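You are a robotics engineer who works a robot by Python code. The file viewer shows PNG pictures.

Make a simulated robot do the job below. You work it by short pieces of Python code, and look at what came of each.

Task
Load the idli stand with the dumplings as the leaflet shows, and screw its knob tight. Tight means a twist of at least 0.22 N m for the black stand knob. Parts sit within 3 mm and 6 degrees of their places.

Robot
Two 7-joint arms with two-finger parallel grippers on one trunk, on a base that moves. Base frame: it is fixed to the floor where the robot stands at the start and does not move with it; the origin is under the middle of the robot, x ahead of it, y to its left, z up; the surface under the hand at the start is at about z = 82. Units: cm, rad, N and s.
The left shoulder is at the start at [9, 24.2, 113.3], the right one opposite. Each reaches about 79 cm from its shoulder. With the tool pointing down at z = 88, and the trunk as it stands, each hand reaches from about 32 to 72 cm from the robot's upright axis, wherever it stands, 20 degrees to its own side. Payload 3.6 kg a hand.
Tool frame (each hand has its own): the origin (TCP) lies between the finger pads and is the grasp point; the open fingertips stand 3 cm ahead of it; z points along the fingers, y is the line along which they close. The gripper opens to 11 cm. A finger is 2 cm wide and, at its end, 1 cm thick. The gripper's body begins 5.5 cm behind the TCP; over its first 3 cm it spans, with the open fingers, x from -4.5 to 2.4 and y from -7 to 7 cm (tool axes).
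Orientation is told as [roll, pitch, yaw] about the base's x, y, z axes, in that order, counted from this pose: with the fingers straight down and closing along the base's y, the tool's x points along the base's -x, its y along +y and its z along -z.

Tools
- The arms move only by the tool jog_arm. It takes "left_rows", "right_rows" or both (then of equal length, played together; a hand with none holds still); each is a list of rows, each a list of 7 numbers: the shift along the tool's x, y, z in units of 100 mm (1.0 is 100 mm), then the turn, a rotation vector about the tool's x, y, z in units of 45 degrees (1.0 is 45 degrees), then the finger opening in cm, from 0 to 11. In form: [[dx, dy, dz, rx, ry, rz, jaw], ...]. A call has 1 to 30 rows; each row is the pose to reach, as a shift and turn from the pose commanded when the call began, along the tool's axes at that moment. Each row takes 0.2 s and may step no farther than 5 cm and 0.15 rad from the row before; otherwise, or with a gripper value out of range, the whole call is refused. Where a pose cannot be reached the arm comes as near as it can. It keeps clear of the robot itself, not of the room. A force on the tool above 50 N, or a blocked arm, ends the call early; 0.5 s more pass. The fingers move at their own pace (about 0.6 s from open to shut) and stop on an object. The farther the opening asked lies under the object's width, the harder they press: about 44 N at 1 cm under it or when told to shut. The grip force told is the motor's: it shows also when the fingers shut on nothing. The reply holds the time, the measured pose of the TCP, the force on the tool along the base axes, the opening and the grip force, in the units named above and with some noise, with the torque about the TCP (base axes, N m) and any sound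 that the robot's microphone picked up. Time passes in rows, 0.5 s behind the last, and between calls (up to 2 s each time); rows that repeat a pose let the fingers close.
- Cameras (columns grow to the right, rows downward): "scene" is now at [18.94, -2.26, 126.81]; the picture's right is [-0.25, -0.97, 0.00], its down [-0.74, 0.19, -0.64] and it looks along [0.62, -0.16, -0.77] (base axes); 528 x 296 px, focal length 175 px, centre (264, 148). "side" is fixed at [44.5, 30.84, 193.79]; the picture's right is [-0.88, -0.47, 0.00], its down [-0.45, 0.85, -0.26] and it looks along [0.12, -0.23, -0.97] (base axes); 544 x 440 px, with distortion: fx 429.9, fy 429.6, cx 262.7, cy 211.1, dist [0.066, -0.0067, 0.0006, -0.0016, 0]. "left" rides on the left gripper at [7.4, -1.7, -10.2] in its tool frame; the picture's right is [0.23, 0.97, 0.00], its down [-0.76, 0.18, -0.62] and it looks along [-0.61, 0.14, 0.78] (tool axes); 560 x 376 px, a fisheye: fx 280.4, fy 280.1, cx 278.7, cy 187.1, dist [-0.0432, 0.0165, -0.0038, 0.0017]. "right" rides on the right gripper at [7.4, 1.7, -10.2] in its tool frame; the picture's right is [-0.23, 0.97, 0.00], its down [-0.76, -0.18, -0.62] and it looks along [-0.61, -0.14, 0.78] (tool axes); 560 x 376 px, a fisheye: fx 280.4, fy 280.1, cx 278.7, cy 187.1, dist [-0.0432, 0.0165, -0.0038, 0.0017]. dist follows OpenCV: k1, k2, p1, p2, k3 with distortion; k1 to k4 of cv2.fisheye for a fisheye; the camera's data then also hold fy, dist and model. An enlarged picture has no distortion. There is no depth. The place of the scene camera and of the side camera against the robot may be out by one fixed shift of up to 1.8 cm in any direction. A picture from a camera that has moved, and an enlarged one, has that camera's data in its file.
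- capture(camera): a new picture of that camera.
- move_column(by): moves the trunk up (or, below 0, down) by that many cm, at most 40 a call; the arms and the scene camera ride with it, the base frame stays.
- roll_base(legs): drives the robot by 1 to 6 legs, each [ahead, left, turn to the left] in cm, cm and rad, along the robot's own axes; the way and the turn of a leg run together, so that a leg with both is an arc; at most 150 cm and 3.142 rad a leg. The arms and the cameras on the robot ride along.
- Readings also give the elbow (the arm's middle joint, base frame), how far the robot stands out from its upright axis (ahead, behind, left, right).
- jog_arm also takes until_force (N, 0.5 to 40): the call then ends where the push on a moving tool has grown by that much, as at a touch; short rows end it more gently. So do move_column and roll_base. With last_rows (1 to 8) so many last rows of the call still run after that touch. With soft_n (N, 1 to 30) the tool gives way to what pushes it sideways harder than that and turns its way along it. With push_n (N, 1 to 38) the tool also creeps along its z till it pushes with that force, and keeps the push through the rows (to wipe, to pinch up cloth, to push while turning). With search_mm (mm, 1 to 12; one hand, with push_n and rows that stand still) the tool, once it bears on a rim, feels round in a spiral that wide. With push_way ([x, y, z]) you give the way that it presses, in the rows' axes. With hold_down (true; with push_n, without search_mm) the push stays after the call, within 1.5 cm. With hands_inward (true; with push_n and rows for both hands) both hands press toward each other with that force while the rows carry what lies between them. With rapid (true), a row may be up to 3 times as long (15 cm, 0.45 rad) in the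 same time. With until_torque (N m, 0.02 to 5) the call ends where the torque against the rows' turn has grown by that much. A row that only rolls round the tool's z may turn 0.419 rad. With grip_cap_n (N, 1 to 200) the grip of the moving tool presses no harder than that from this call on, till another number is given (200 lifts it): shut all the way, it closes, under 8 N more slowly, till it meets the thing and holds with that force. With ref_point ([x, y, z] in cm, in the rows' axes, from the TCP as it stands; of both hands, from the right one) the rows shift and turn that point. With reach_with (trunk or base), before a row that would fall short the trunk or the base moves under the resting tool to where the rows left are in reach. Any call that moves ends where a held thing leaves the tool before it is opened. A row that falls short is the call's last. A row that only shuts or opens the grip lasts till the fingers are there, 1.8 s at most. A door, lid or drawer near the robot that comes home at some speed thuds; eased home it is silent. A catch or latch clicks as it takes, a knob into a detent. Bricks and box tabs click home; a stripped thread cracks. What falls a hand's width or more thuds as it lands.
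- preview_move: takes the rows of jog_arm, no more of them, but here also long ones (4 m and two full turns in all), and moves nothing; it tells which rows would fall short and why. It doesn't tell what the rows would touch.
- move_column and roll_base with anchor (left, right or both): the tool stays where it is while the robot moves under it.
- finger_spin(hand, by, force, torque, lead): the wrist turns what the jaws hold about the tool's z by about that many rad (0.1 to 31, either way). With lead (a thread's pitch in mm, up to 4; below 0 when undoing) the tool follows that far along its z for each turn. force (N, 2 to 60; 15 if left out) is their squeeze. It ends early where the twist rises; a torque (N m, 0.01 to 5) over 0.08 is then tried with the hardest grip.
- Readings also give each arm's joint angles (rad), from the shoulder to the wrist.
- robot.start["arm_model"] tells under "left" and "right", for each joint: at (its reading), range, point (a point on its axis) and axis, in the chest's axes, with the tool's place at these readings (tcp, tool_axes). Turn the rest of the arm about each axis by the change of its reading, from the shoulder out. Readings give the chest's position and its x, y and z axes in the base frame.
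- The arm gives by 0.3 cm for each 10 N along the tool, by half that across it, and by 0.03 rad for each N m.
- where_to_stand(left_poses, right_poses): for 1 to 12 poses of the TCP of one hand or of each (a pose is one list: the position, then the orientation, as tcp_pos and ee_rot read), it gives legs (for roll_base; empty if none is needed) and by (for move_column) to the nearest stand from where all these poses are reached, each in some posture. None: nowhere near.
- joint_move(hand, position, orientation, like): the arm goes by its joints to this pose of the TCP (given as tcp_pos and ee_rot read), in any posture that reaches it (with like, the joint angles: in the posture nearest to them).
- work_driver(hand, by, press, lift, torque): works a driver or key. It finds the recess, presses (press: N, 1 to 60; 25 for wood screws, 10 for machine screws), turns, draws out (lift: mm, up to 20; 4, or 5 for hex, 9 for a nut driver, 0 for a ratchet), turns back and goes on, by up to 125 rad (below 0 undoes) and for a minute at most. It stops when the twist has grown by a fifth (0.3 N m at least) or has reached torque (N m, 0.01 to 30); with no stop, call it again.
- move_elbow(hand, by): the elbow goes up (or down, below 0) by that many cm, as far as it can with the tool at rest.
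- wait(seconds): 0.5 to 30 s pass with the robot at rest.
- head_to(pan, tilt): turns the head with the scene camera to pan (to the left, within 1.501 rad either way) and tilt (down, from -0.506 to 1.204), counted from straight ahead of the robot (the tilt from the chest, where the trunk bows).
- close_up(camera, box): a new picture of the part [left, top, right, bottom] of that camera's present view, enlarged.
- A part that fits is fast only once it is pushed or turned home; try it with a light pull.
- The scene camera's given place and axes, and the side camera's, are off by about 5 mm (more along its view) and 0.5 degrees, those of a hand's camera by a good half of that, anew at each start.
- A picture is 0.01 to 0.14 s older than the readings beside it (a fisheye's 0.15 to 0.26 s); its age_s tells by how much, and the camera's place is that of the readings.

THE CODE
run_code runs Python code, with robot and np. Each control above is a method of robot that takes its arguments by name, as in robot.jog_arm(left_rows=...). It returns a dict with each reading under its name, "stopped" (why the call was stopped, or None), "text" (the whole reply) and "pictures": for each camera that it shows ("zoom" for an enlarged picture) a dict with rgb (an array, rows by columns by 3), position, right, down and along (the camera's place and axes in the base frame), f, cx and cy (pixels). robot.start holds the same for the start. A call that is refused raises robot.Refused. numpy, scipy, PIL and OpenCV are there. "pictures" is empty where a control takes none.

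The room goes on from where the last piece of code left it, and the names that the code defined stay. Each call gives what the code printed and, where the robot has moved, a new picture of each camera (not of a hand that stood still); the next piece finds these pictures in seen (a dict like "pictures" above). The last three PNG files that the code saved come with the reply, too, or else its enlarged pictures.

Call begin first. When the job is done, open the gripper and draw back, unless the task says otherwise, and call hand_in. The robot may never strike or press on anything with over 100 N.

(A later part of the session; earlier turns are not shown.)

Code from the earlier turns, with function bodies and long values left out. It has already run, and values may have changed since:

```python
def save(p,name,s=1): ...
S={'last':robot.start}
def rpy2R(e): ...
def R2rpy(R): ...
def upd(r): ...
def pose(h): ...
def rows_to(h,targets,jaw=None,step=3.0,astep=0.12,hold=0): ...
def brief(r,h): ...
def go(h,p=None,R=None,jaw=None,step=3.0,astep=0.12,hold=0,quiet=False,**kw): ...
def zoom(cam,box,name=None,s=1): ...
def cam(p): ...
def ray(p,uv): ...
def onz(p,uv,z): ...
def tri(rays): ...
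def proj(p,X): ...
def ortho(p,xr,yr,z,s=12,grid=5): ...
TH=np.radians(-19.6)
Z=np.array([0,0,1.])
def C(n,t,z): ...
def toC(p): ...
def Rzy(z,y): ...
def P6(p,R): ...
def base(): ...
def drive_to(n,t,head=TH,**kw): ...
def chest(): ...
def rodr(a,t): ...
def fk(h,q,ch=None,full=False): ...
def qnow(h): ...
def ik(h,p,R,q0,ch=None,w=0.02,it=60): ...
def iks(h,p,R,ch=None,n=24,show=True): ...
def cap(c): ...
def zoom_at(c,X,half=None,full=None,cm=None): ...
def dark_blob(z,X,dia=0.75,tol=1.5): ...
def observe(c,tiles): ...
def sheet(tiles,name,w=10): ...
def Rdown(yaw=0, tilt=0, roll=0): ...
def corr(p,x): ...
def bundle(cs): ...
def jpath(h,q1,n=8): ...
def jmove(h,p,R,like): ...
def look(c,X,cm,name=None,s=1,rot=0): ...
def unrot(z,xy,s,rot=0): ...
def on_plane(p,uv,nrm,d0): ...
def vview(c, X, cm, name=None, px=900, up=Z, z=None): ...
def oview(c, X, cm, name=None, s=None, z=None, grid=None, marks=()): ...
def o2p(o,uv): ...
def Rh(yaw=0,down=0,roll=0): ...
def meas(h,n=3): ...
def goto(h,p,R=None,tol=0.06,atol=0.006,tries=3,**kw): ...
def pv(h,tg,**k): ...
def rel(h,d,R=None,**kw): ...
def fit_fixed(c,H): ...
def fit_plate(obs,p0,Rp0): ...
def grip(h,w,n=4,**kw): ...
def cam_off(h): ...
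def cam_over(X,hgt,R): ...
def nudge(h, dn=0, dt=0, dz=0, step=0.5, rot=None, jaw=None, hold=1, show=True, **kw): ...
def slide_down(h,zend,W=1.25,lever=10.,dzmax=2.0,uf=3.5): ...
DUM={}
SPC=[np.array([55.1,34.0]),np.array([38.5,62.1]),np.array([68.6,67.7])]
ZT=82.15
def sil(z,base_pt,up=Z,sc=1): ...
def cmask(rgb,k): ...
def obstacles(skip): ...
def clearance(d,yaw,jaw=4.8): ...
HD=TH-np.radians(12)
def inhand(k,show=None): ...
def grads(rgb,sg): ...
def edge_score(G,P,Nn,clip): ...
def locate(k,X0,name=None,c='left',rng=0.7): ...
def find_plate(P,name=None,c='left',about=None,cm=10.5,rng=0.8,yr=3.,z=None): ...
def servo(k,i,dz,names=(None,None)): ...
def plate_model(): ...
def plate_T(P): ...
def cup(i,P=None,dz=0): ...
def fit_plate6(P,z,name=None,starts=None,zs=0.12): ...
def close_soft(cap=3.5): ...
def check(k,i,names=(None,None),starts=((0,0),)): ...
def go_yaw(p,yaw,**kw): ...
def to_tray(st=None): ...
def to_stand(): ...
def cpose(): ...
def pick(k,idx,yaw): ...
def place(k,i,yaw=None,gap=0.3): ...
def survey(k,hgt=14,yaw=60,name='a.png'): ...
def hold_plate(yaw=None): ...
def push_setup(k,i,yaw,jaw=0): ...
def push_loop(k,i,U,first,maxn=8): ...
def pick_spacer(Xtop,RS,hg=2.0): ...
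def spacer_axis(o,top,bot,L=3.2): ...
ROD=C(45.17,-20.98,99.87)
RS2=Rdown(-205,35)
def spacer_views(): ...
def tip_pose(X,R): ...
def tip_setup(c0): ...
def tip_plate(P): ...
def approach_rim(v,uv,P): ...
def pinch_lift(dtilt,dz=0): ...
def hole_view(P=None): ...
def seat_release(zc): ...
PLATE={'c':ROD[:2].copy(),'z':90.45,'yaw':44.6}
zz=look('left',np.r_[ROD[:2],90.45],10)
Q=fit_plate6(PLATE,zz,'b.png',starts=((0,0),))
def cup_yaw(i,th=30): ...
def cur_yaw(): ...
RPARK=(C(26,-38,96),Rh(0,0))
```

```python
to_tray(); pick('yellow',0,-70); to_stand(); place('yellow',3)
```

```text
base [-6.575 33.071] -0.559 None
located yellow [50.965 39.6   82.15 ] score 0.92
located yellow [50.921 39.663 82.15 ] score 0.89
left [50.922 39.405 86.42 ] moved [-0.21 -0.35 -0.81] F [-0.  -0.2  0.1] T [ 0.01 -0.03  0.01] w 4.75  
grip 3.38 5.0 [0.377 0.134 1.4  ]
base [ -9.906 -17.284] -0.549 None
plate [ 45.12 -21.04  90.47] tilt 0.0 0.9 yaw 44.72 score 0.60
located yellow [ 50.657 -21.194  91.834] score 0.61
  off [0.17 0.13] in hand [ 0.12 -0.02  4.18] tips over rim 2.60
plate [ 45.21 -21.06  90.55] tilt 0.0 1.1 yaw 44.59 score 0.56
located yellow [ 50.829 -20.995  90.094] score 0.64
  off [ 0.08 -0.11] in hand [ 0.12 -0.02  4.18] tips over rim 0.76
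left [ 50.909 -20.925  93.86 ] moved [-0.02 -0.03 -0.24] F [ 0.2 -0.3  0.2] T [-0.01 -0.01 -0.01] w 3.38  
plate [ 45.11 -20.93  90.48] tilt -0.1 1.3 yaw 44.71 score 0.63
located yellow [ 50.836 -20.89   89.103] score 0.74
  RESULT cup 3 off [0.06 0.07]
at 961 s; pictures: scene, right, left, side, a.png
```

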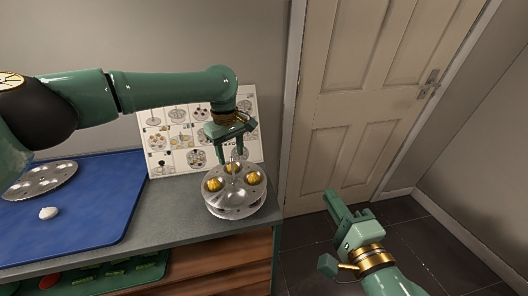

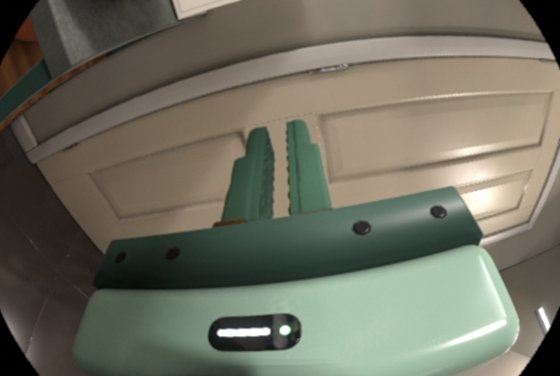

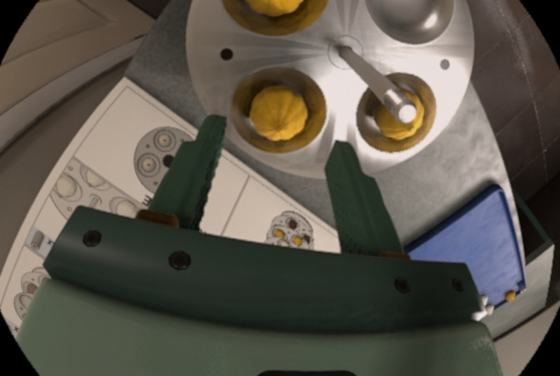

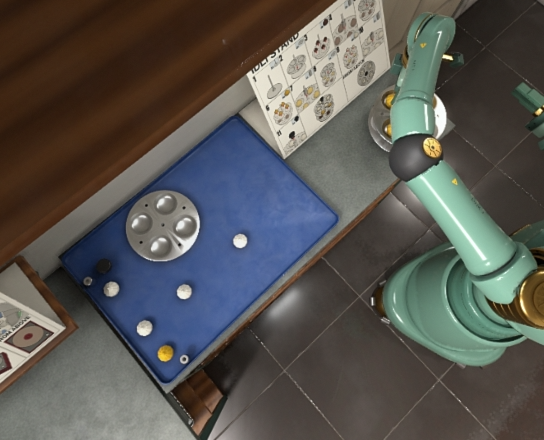

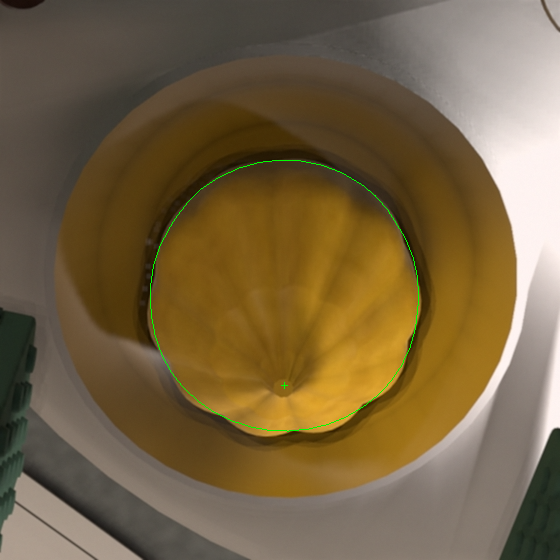

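```python
to_tray((-7,41,HD)); pick('yellow',3,55); to_stand(); place('yellow',1); Q=survey('yellow',hgt=16,name='b.png')
```

```text
base [-6.129 43.027] -0.549 None
located yellow [42.666 64.552 82.15 ] score 0.88
located yellow [42.761 64.408 82.15 ] score 0.88
left [42.974 64.737 86.09 ] moved [-0.09 -0.   -1.35] F [ 0.6 -0.5  1. ] T [-0.02 -0.04  0.06] w 4.78  
grip 3.43 5.6 [-0.295  0.532  0.5  ]
base [ -9.57  -17.452] -0.536 None
plate [ 45.19 -20.87  90.43] tilt -0.3 0.4 yaw 44.41 score 0.56
located yellow [ 40.121 -20.704  91.911] score 0.71
  off [-0.63 -0.11] in hand [ 0.34 -0.04  3.99] tips over rim 2.44
plate [ 45.21 -20.87  90.43] tilt -0.2 0.3 yaw 44.97 score 0.55
located yellow [ 39.436 -20.936  90.248] score 0.63
  off [0.07 0.07] in hand [ 0.39 -0.02  3.99] tips over rim 0.79
left [ 39.229 -20.976  93.75 ] moved [-0.09  0.11 -0.54] F [ 0.  -0.3 -0.2] T [ 0.01  0.   -0.01] w 3.43  
plate [ 45.27 -20.74  90.44] tilt 0.6 -0.1 yaw 44.66 score 0.61
located yellow [ 39.494 -20.718  89.176] score 0.80
  RESULT cup 1 off [-0.08 -0.02]
plate [ 45.02 -20.91  90.44] tilt 0.1 -0.9 yaw 44.55 score 0.94
located yellow [ 45.029 -15.196  89.204] score 0.85
located yellow [ 39.29  -20.877  89.104] score 0.89
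located yellow [ 45.085 -26.606  89.176] score 0.84
located yellow [ 50.822 -20.887  89.276] score 0.89
{0: (array([-0.05,  0.01]), 0.05), 1: (array([-0.05, -0.02]), 0.05), 2: (array([ 0.09, -0.  ]), 0.09), 3: (array([0.09, 0.06]), 0.11)}
at 1025 s; pictures: scene, right, left, side, a.png, b.png
```

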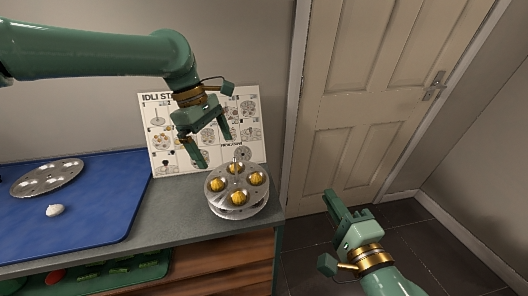

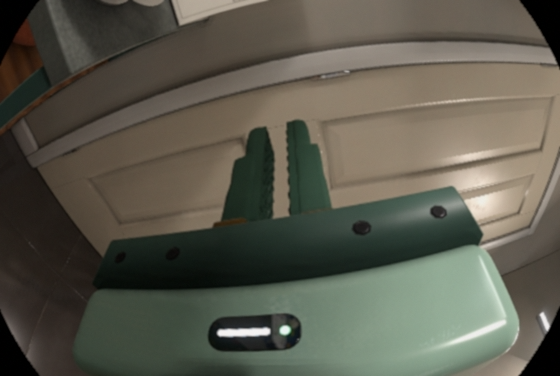

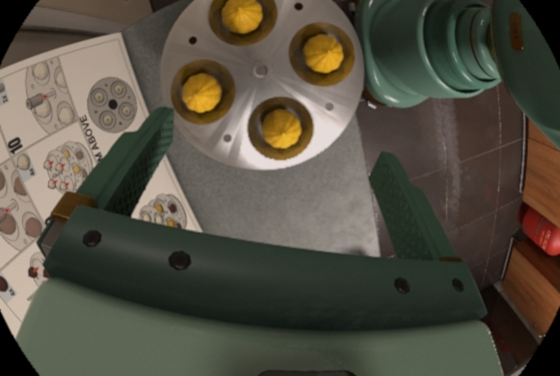

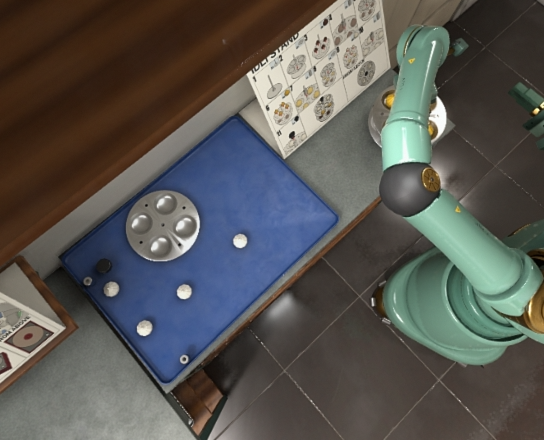

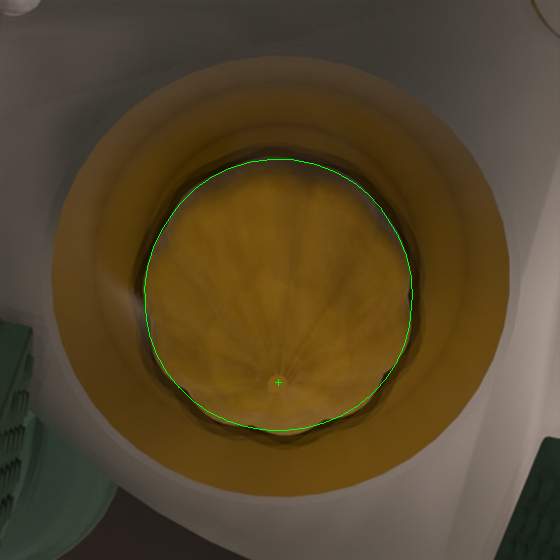

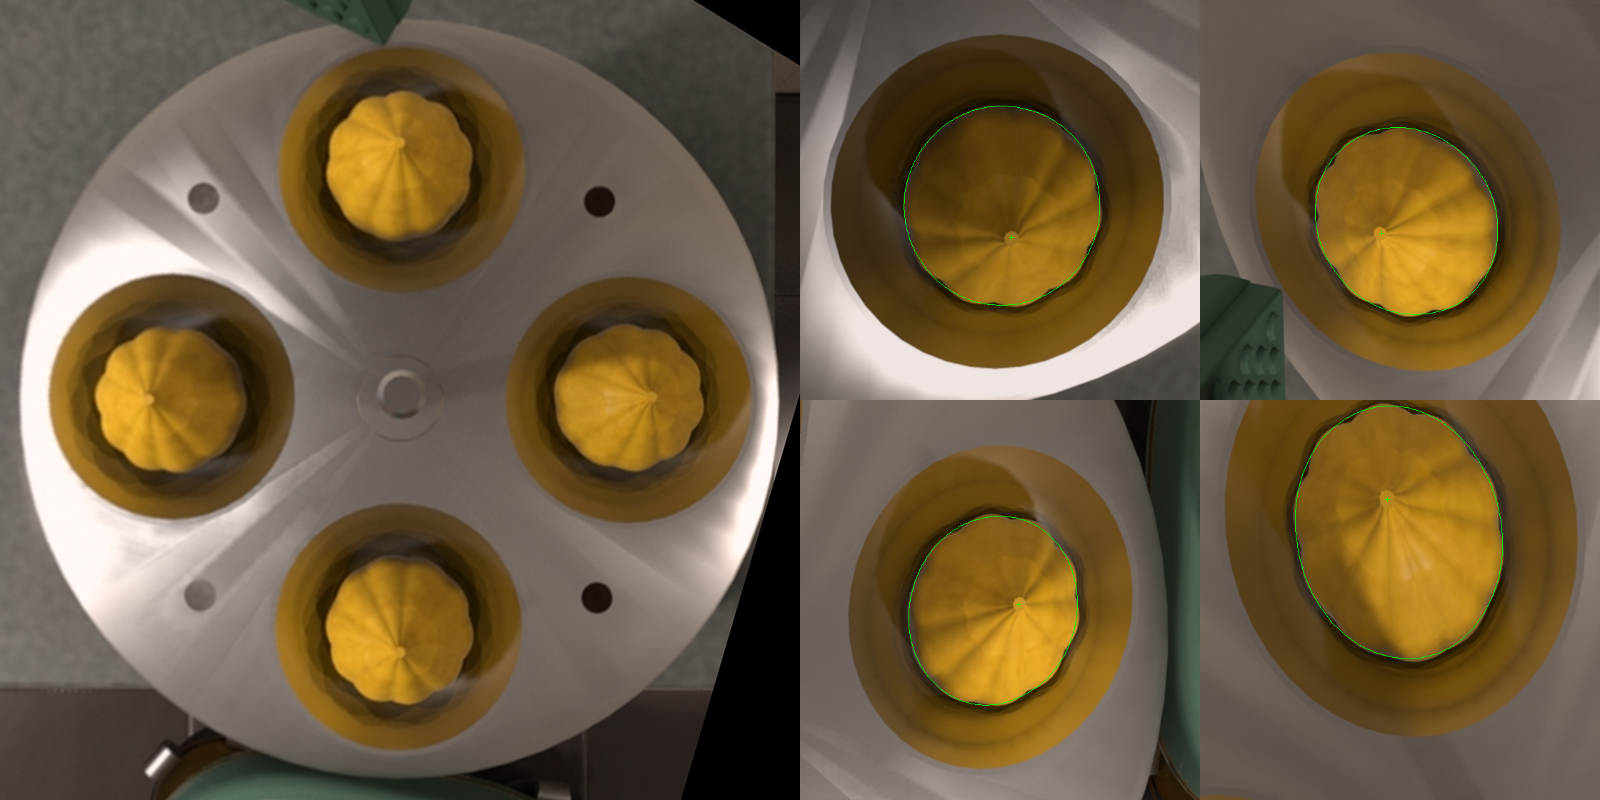

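```python
to_tray((-15,36,HD)); upd(robot.head_to(pan=0.45,tilt=0.7))
go_yaw(C(40,55,103),-180,jaw=5); RS=Rdown(-180,35); G=C(38.5,62.1,ZT+2.3)
go('left',G-2*RS[:,2]+Z*12,RS,quiet=True); go('left',G-2*RS[:,2]+Z*4.3,RS); upd(robot.wait(seconds=0.7))
o=oview('left',C(38.5,62.1,ZT+3.2),3,'b.png',grid=1); print(toC(o['cam']['position']))
```

```text
base [-14.941  35.134] -0.553 None
left pos [56.05, 46.01, 90.26] rot [0.0, 0.611, 2.807] F [0.4, -0.6, 0.8] T [-0.04, 0.03, 0.0] w 4.99 gf 0.1 stop None
    left joints allow a turn about the tool's z of: [1.396, -4.538]
[ 37.758  63.883 102.097]
at 1044 s; pictures: scene, right, left, side, b.png
```

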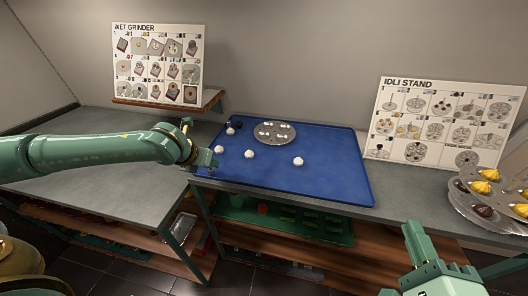

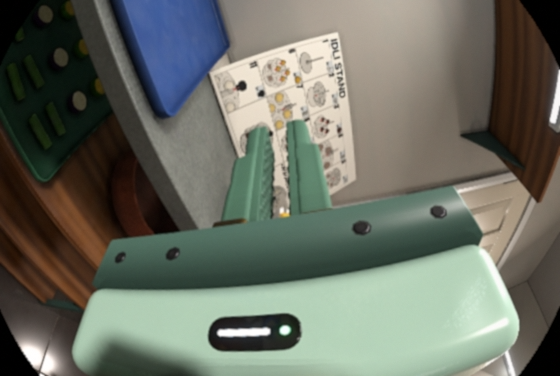

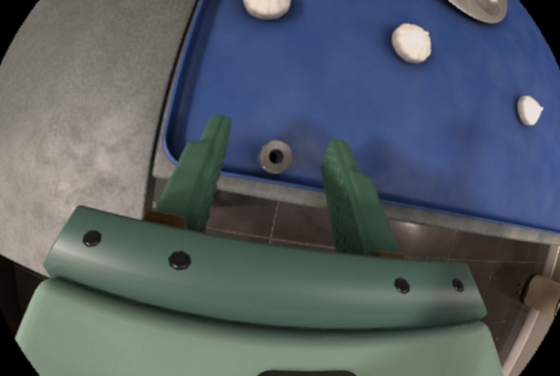

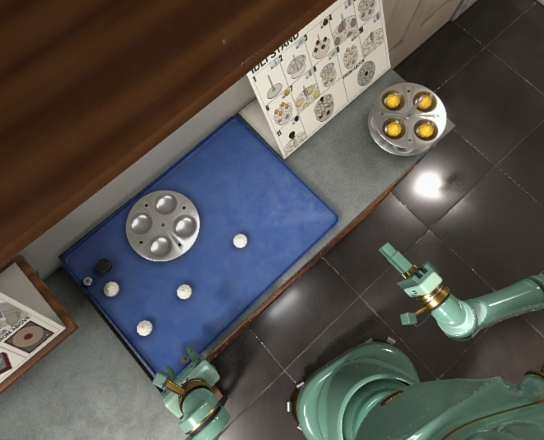

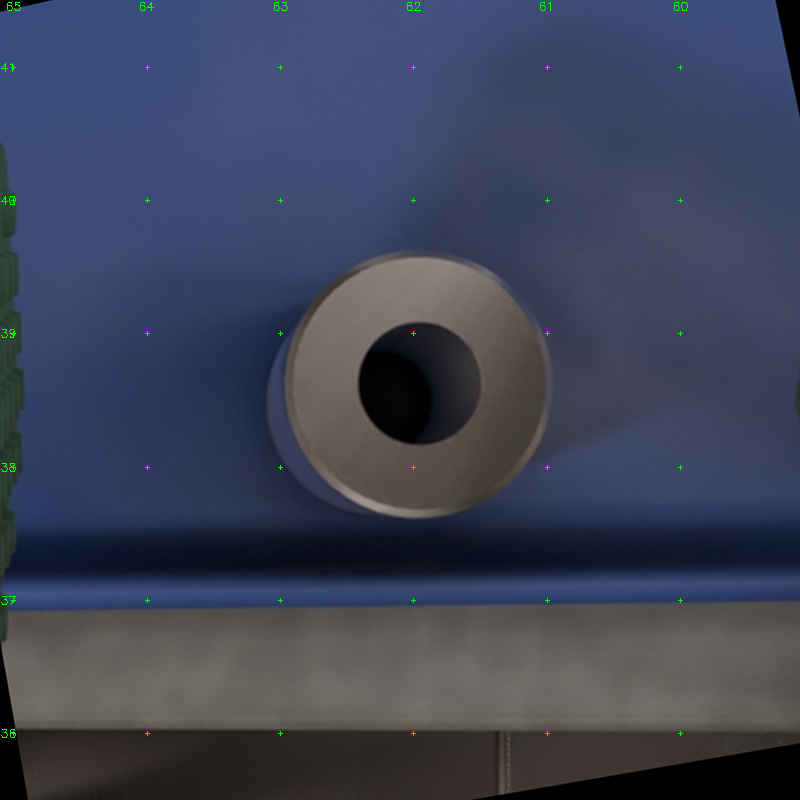

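```python
pick_spacer(o2p(o,(419.5,383)),RS,hg=2.2); SPC[1]=np.array([-100.,-100.])
pc,R=cpose(); Xt=pc+R@S['top_t']; o=oview('left',Xt,2,'a.png')
```

```text
left [37.45  61.857 90.37 ] moved [ 0.12 -0.25  0.05] F [ 0.1 -1.4  0.6] T [ 0.01 -0.03  0.  ] w 3.17  
w 3.17
left [37.601 61.73  86.07 ] moved [ 0.15 -0.13 -4.3 ] F [-0.8  0.1  0.6] T [0.01 0.03 0.02] w 3.17  
left pos [56.08, 45.59, 86.1] rot [0.004, 0.614, 2.802] F [-0.7, 0.1, -0.2] T [0.01, 0.02, 0.01] w 1.9 gf 12.4 stop None
    left joints allow a turn about the tool's z of: [1.396, -5.76]
left pos [56.08, 45.59, 86.1] rot [0.004, 0.614, 2.802] F [0.0, 0.1, -0.2] T [-0.07, -0.01, 0.01] w 1.9 gf 12.9 stop None
left [ 37.695  61.498 103.03 ] moved [ 0.12 -0.07 13.9 ] F [ 0.1 -0.9  0.3] T [0.02 0.01 0.01] w 1.9
at 1057 s; pictures: scene, left, side, a.png
```

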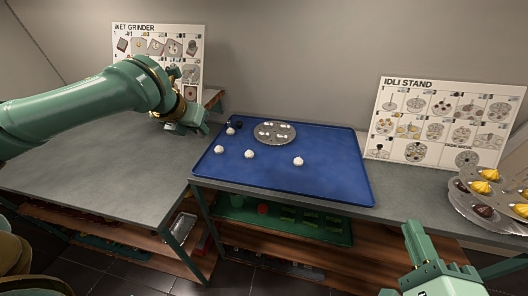

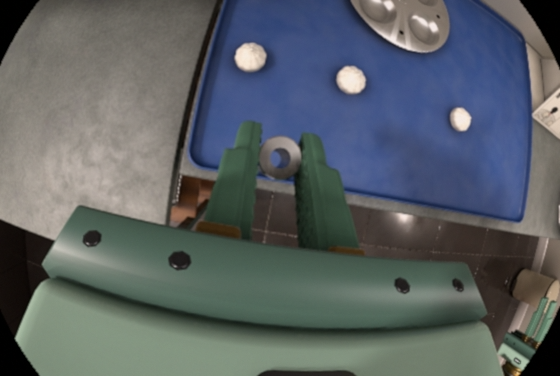

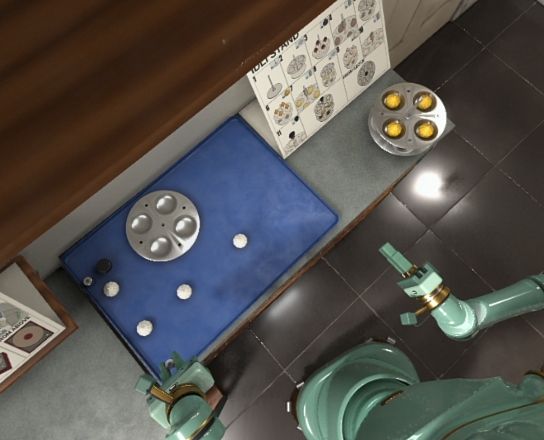

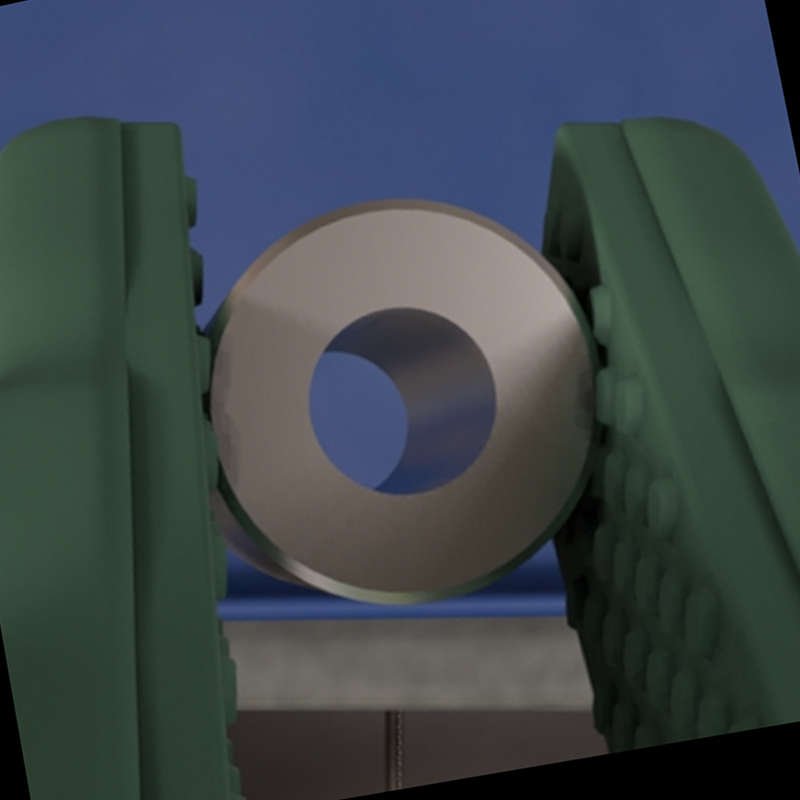

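```python
Xt,Xb=spacer_axis(o,(402.5,400.5),(335,425)); S['top_t']=R.T@(Xt-pc); S['bot_t']=R.T@(Xb-pc); print(S['top_t'],S['bot_t'])
def spacer_to_rod():
    b=toC(np.r_[base()[:2],0]); go('left',C(b[0]+52,b[1]+10,110),RS,quiet=True)
    drive_to(-13,-12,HD); upd(robot.head_to(pan=0.0,tilt=0.65))
    go('left',ROD+Z*6-RS2@S['bot_t'],RS2,quiet=True); go('right',C(27,-25.5,98.8),Rh(0,0),quiet=True)
    go('left',ROD+Z*2.0-RS2@S['bot_t'],RS2,step=1,until_force=3,quiet=True); upd(robot.wait(seconds=0.5))
    pc,R=cpose(); e=toC(ROD+Z*0.5-(pc+pose('left')[0])/2-R@S['bot_t']); nudge('left',*e,step=0.2,until_force=3); upd(robot.wait(seconds=0.7))
    return spacer_views()
o,v=spacer_to_rod()
```

```text
bottom - top [ 0.009 -0.014 -3.2  ]
[0.434 0.009 1.254] [-1.402  0.013  3.875]
base [-13.264 -12.355] -0.551 None
left [ 44.144 -20.468 104.61 ] moved [-0.16 -0.03 -1.26] F [ 0.5  0.1 -0.1] T [-0.03 -0.   -0.03] w 1.9
at 1071 s; pictures: scene, right, left, side, a.png, b.png
```

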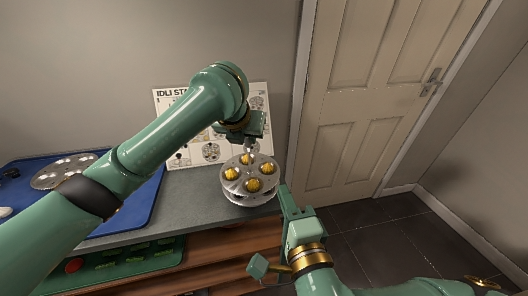

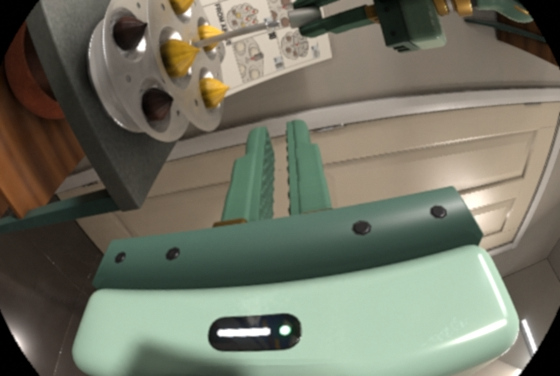

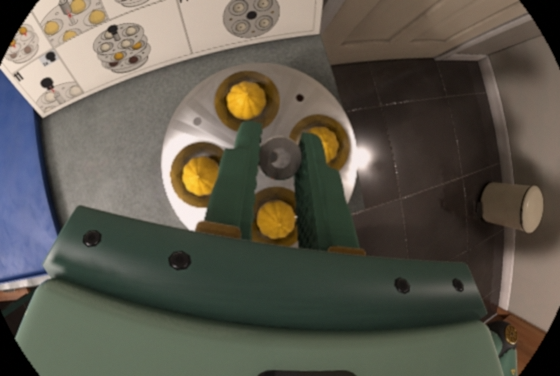

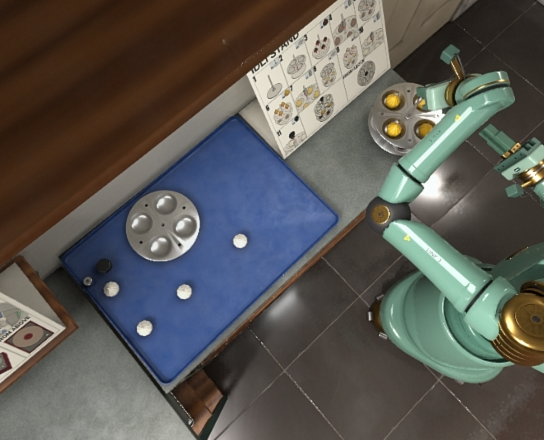

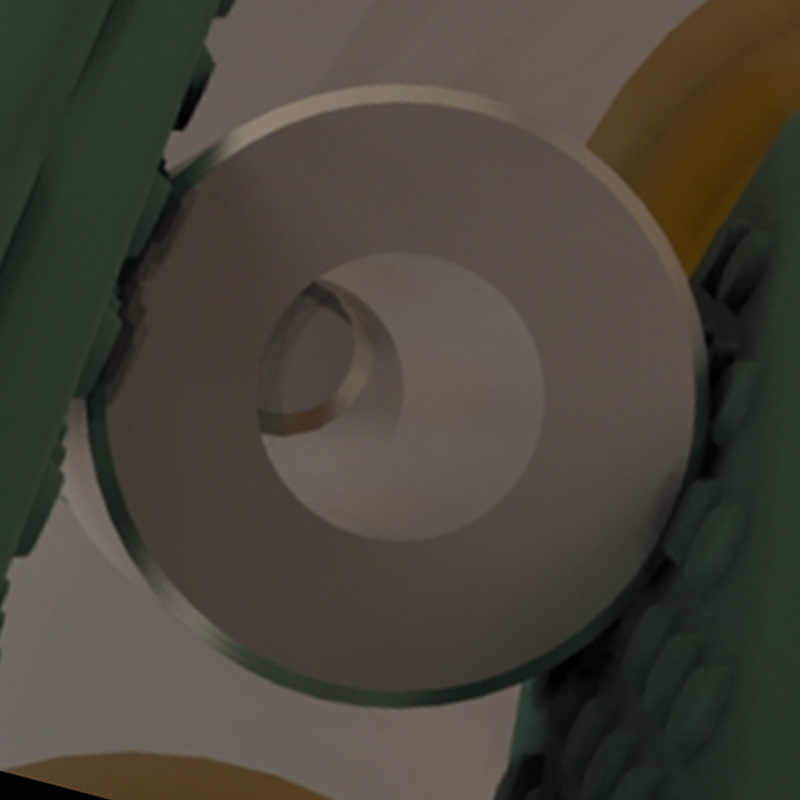

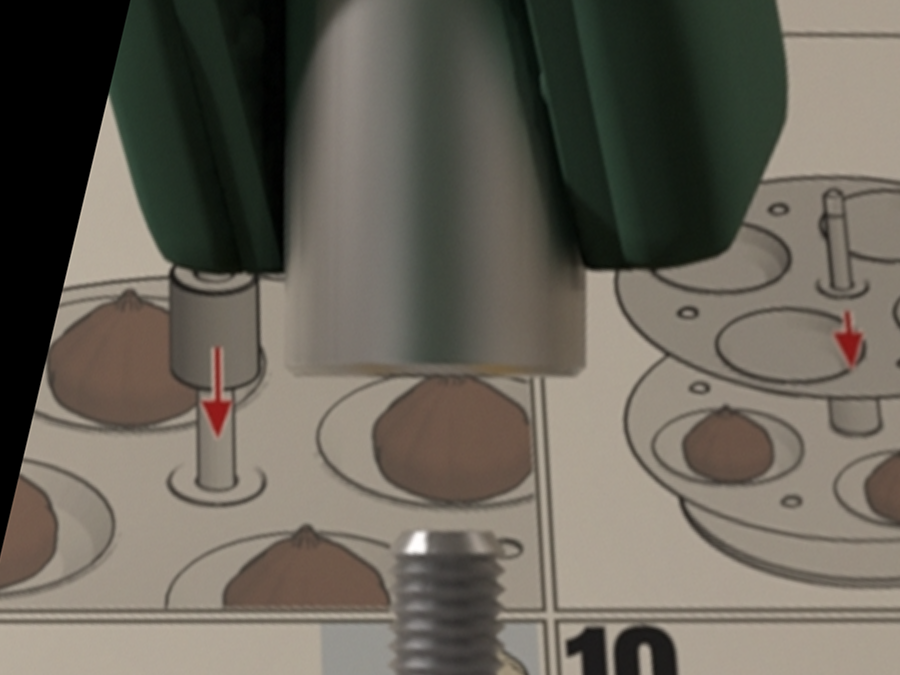

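```python
nudge('left',0.157,-0.075,-0.7,step=0.15,until_force=3); upd(robot.wait(seconds=1)); o,v=spacer_views()
```

```text
left [ 44.306 -20.654 103.86 ] moved [ 0.17 -0.2  -0.74] F [0.  0.2 0.3] T [ 0.01  0.03 -0.02] w 1.9
at 1074 s; pictures: scene, left, side, a.png, b.png
```

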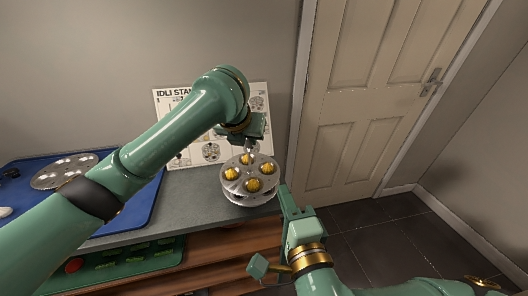

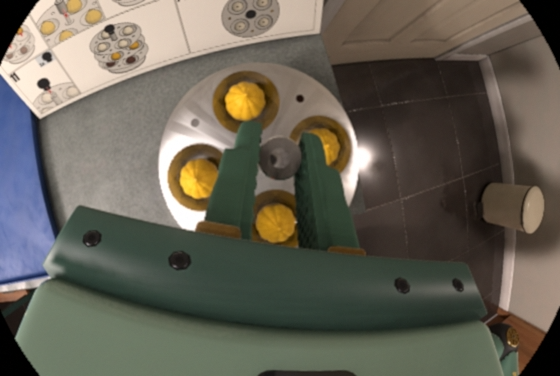

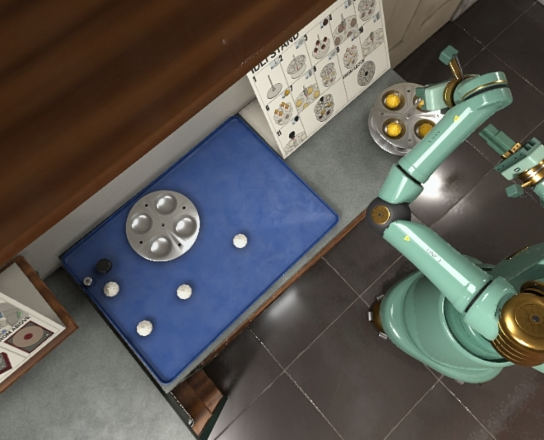

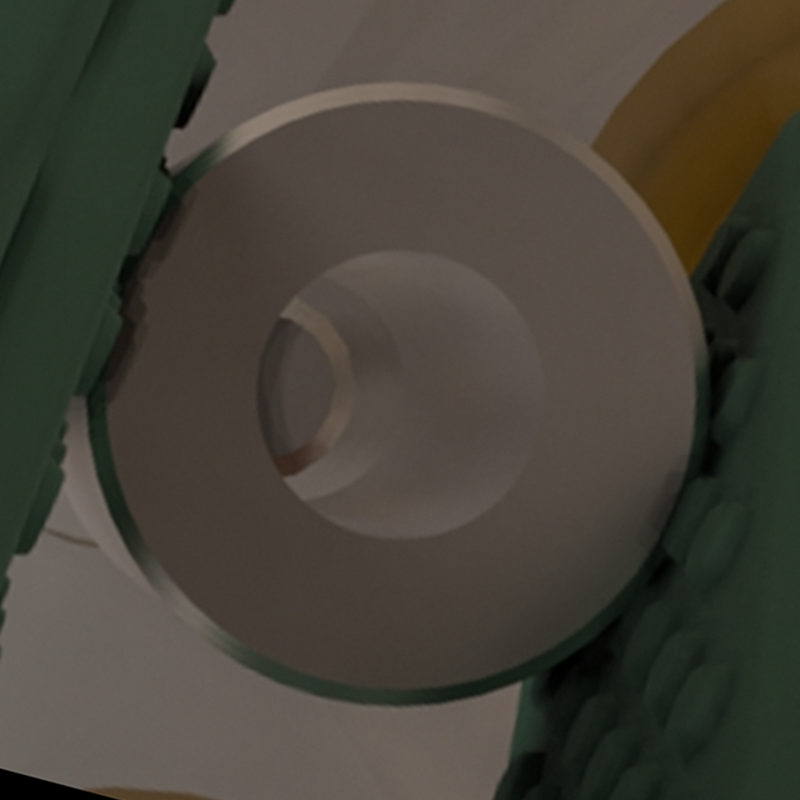

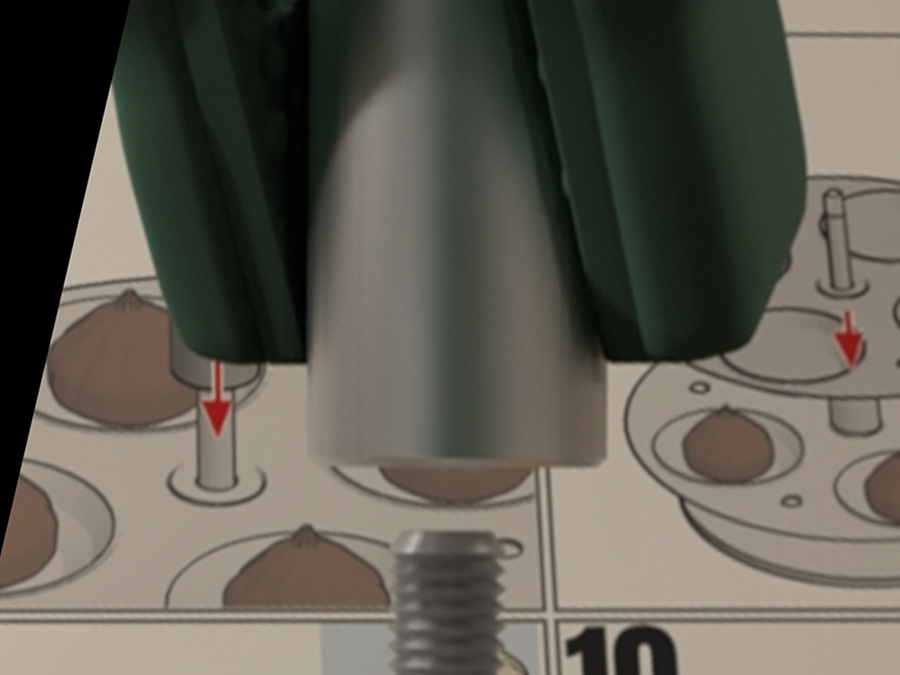

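```python
nudge('left',0,0.06,-0.2,step=0.1)
r=nudge('left',0,0,-2.5,step=0.12,until_force=3)
if r['stopped']: upd(robot.wait(seconds=0.5)); o,v=spacer_views()
else:
    go('right',C(27,-25.5,92.5),Rh(0,0),quiet=True)
    zend=PLATE['z']+0.6+(-(pose('left')[1]@S['bot_t'])[2]); print(zend)
    print(slide_down('left',zend,lever=0)); vview('right',np.r_[ROD[:2],92],4,'c.png')
```

```text
left [ 44.219 -20.738 103.62 ] moved [-0.08 -0.08 -0.26] F [ 0.  -0.6  0.3] T [ 0.01 -0.04  0.  ] w 1.9  
left [ 44.336 -20.59  102.35 ] moved [ 0.12  0.15 -1.27] F [ 1.1  0.1 -0.8] T [-0.    0.01  0.  ] w 1.9 stopped in row 15 (left hand): the force on the tool changed by as much as was asked; the commanded pose now lies on the row's line, as far along as the tool got
at 1079 s; pictures: scene, left, side, a.png, b.png
```

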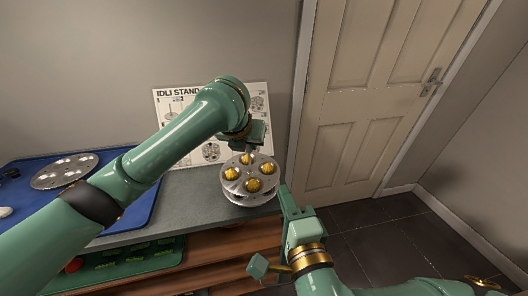

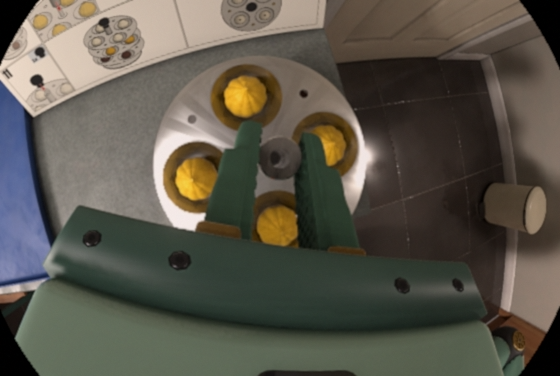

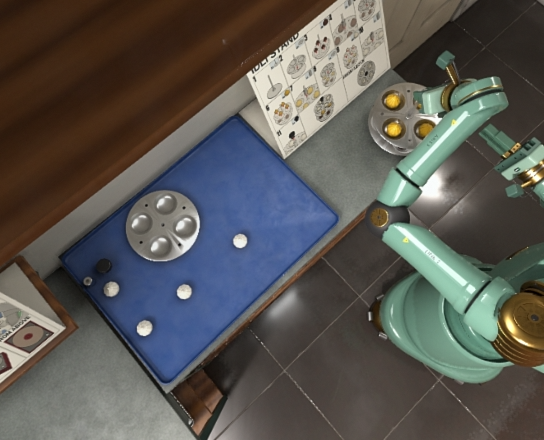

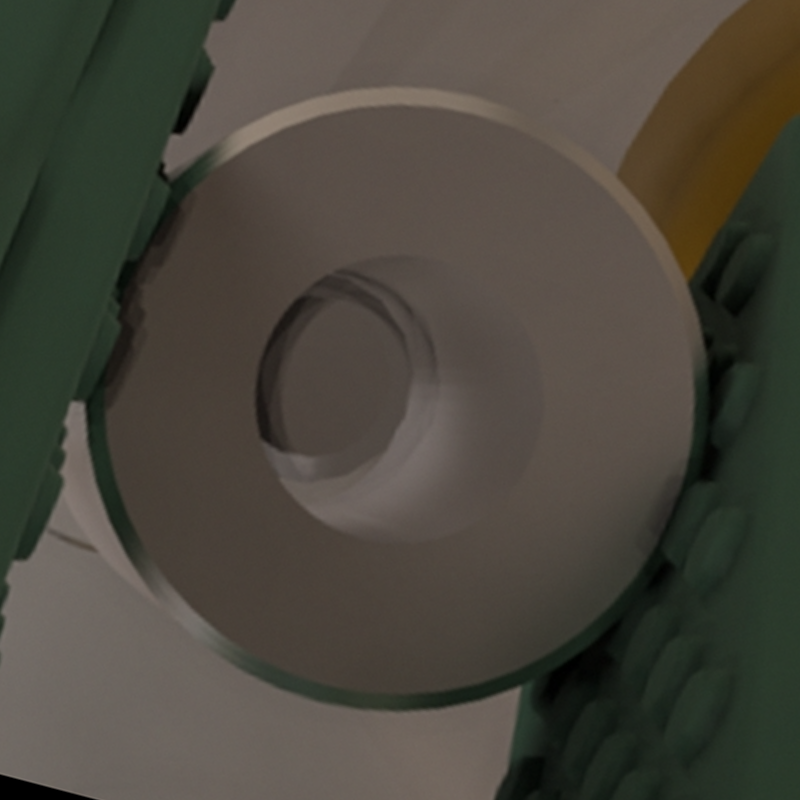

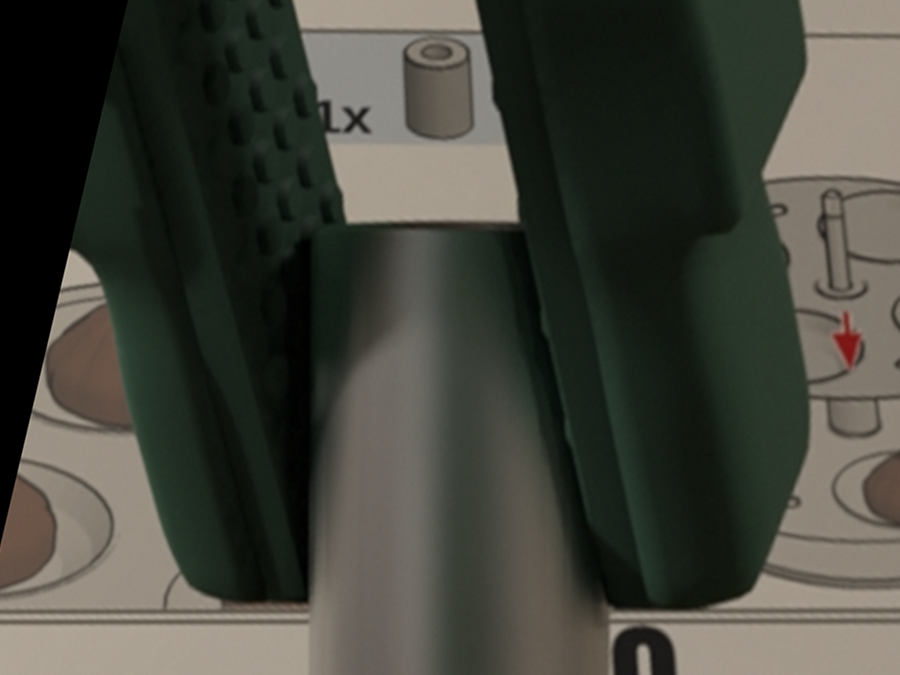

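```python
nudge('left',0.05,0.1,0.05)
go('right',C(27,-25.5,92.5),Rh(0,0),quiet=True)
zend=PLATE['z']+0.6+(-(pose('left')[1]@S['bot_t'])[2]); print(zend)
print(slide_down('left',zend,lever=0)); vview('right',np.r_[ROD[:2],92],4,'c.png');
```

```text
left [ 44.336 -20.59  102.31 ] moved [-0.12  0.11  0.08] F [ 0.5 -0.   0.1] T [-0.02  0.    0.01] w 1.9  
95.02853250876821
left [ 44.396 -20.58  101.63 ] moved [ 0.05 -0.   -0.69] F [ 0.7 -0.9 -0.4] T [-0.05 -0.03 -0.02] w 1.9 stopped in row 5 (left hand): the force on the tool changed by as much as was asked; the commanded pose now lies on the row's line, as far along as the tool got 
True
at 1083 s; pictures: scene, right, left, side, c.png
```

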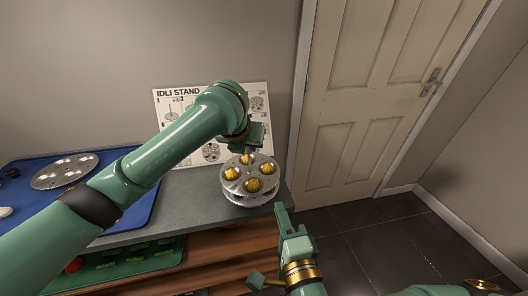

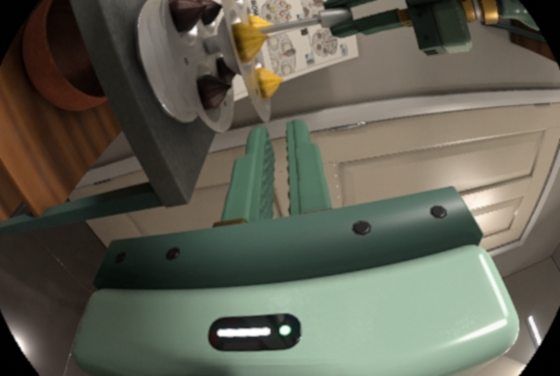

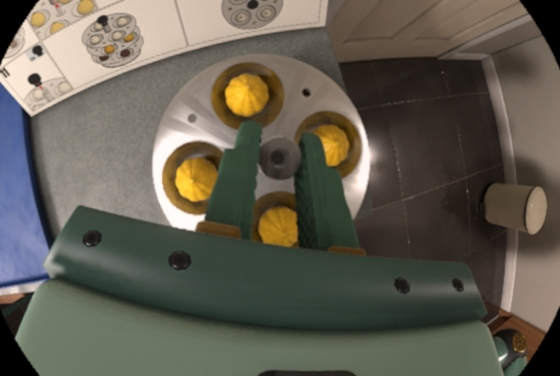

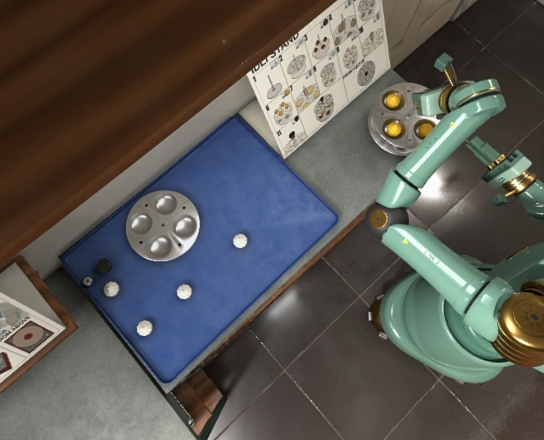

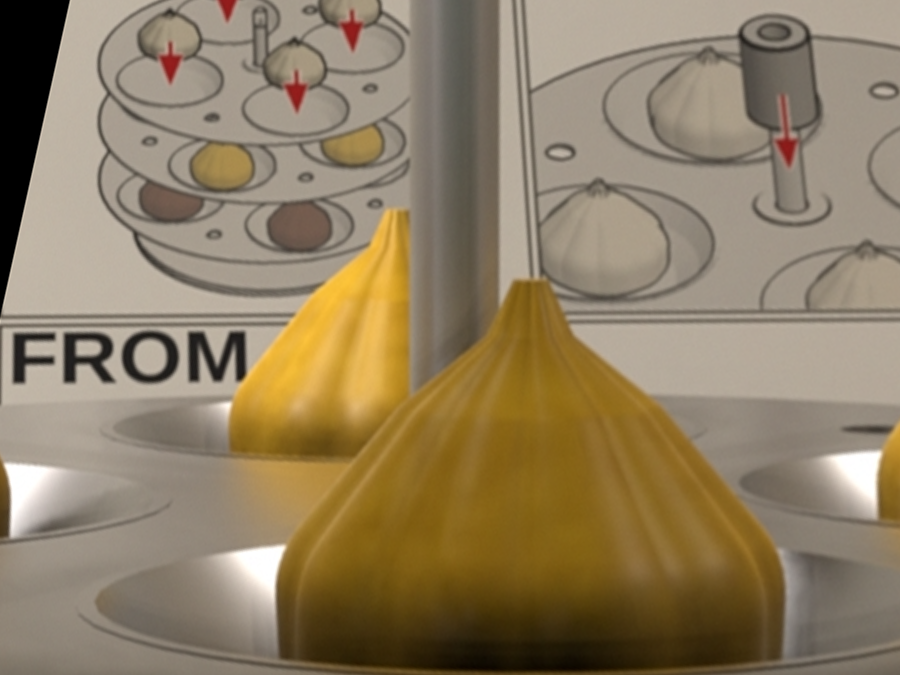

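```python
o,v=spacer_views()
print(slide_down('left',zend,lever=0,uf=4.5)); vview('right',np.r_[ROD[:2],93],5,'c.png');
```

```text
left [ 44.28  -20.494  99.82 ] moved [-0.12  0.07 -1.83] F [0.6 0.5 0.1] T [-0.01 -0.01  0.01] w 1.9  
left [ 44.34  -20.334  97.72 ] moved [ 0.06  0.16 -2.1 ] F [ 0.8 -1.2  0.3] T [-0.02 -0.02 -0.04] w 1.9  
left [ 44.287 -20.661  95.79 ] moved [-0.06 -0.33 -1.93] F [0.4 0.  0.3] T [ 0.02  0.01 -0.02] w 1.9  
left [ 44.26  -20.734  95.11 ] moved [-0.02 -0.08 -0.69] F [-1.3  0.5  0.6] T [-0.01  0.04  0.  ] w 1.9  
left [ 44.261 -20.617  94.97 ] moved [-0.    0.12 -0.13] F [ 0.6  0.4 -0.5] T [ 0.03  0.02 -0.01] w 1.9  
False
at 1099 s; pictures: scene, left, side, a.png, b.png, c.png
```

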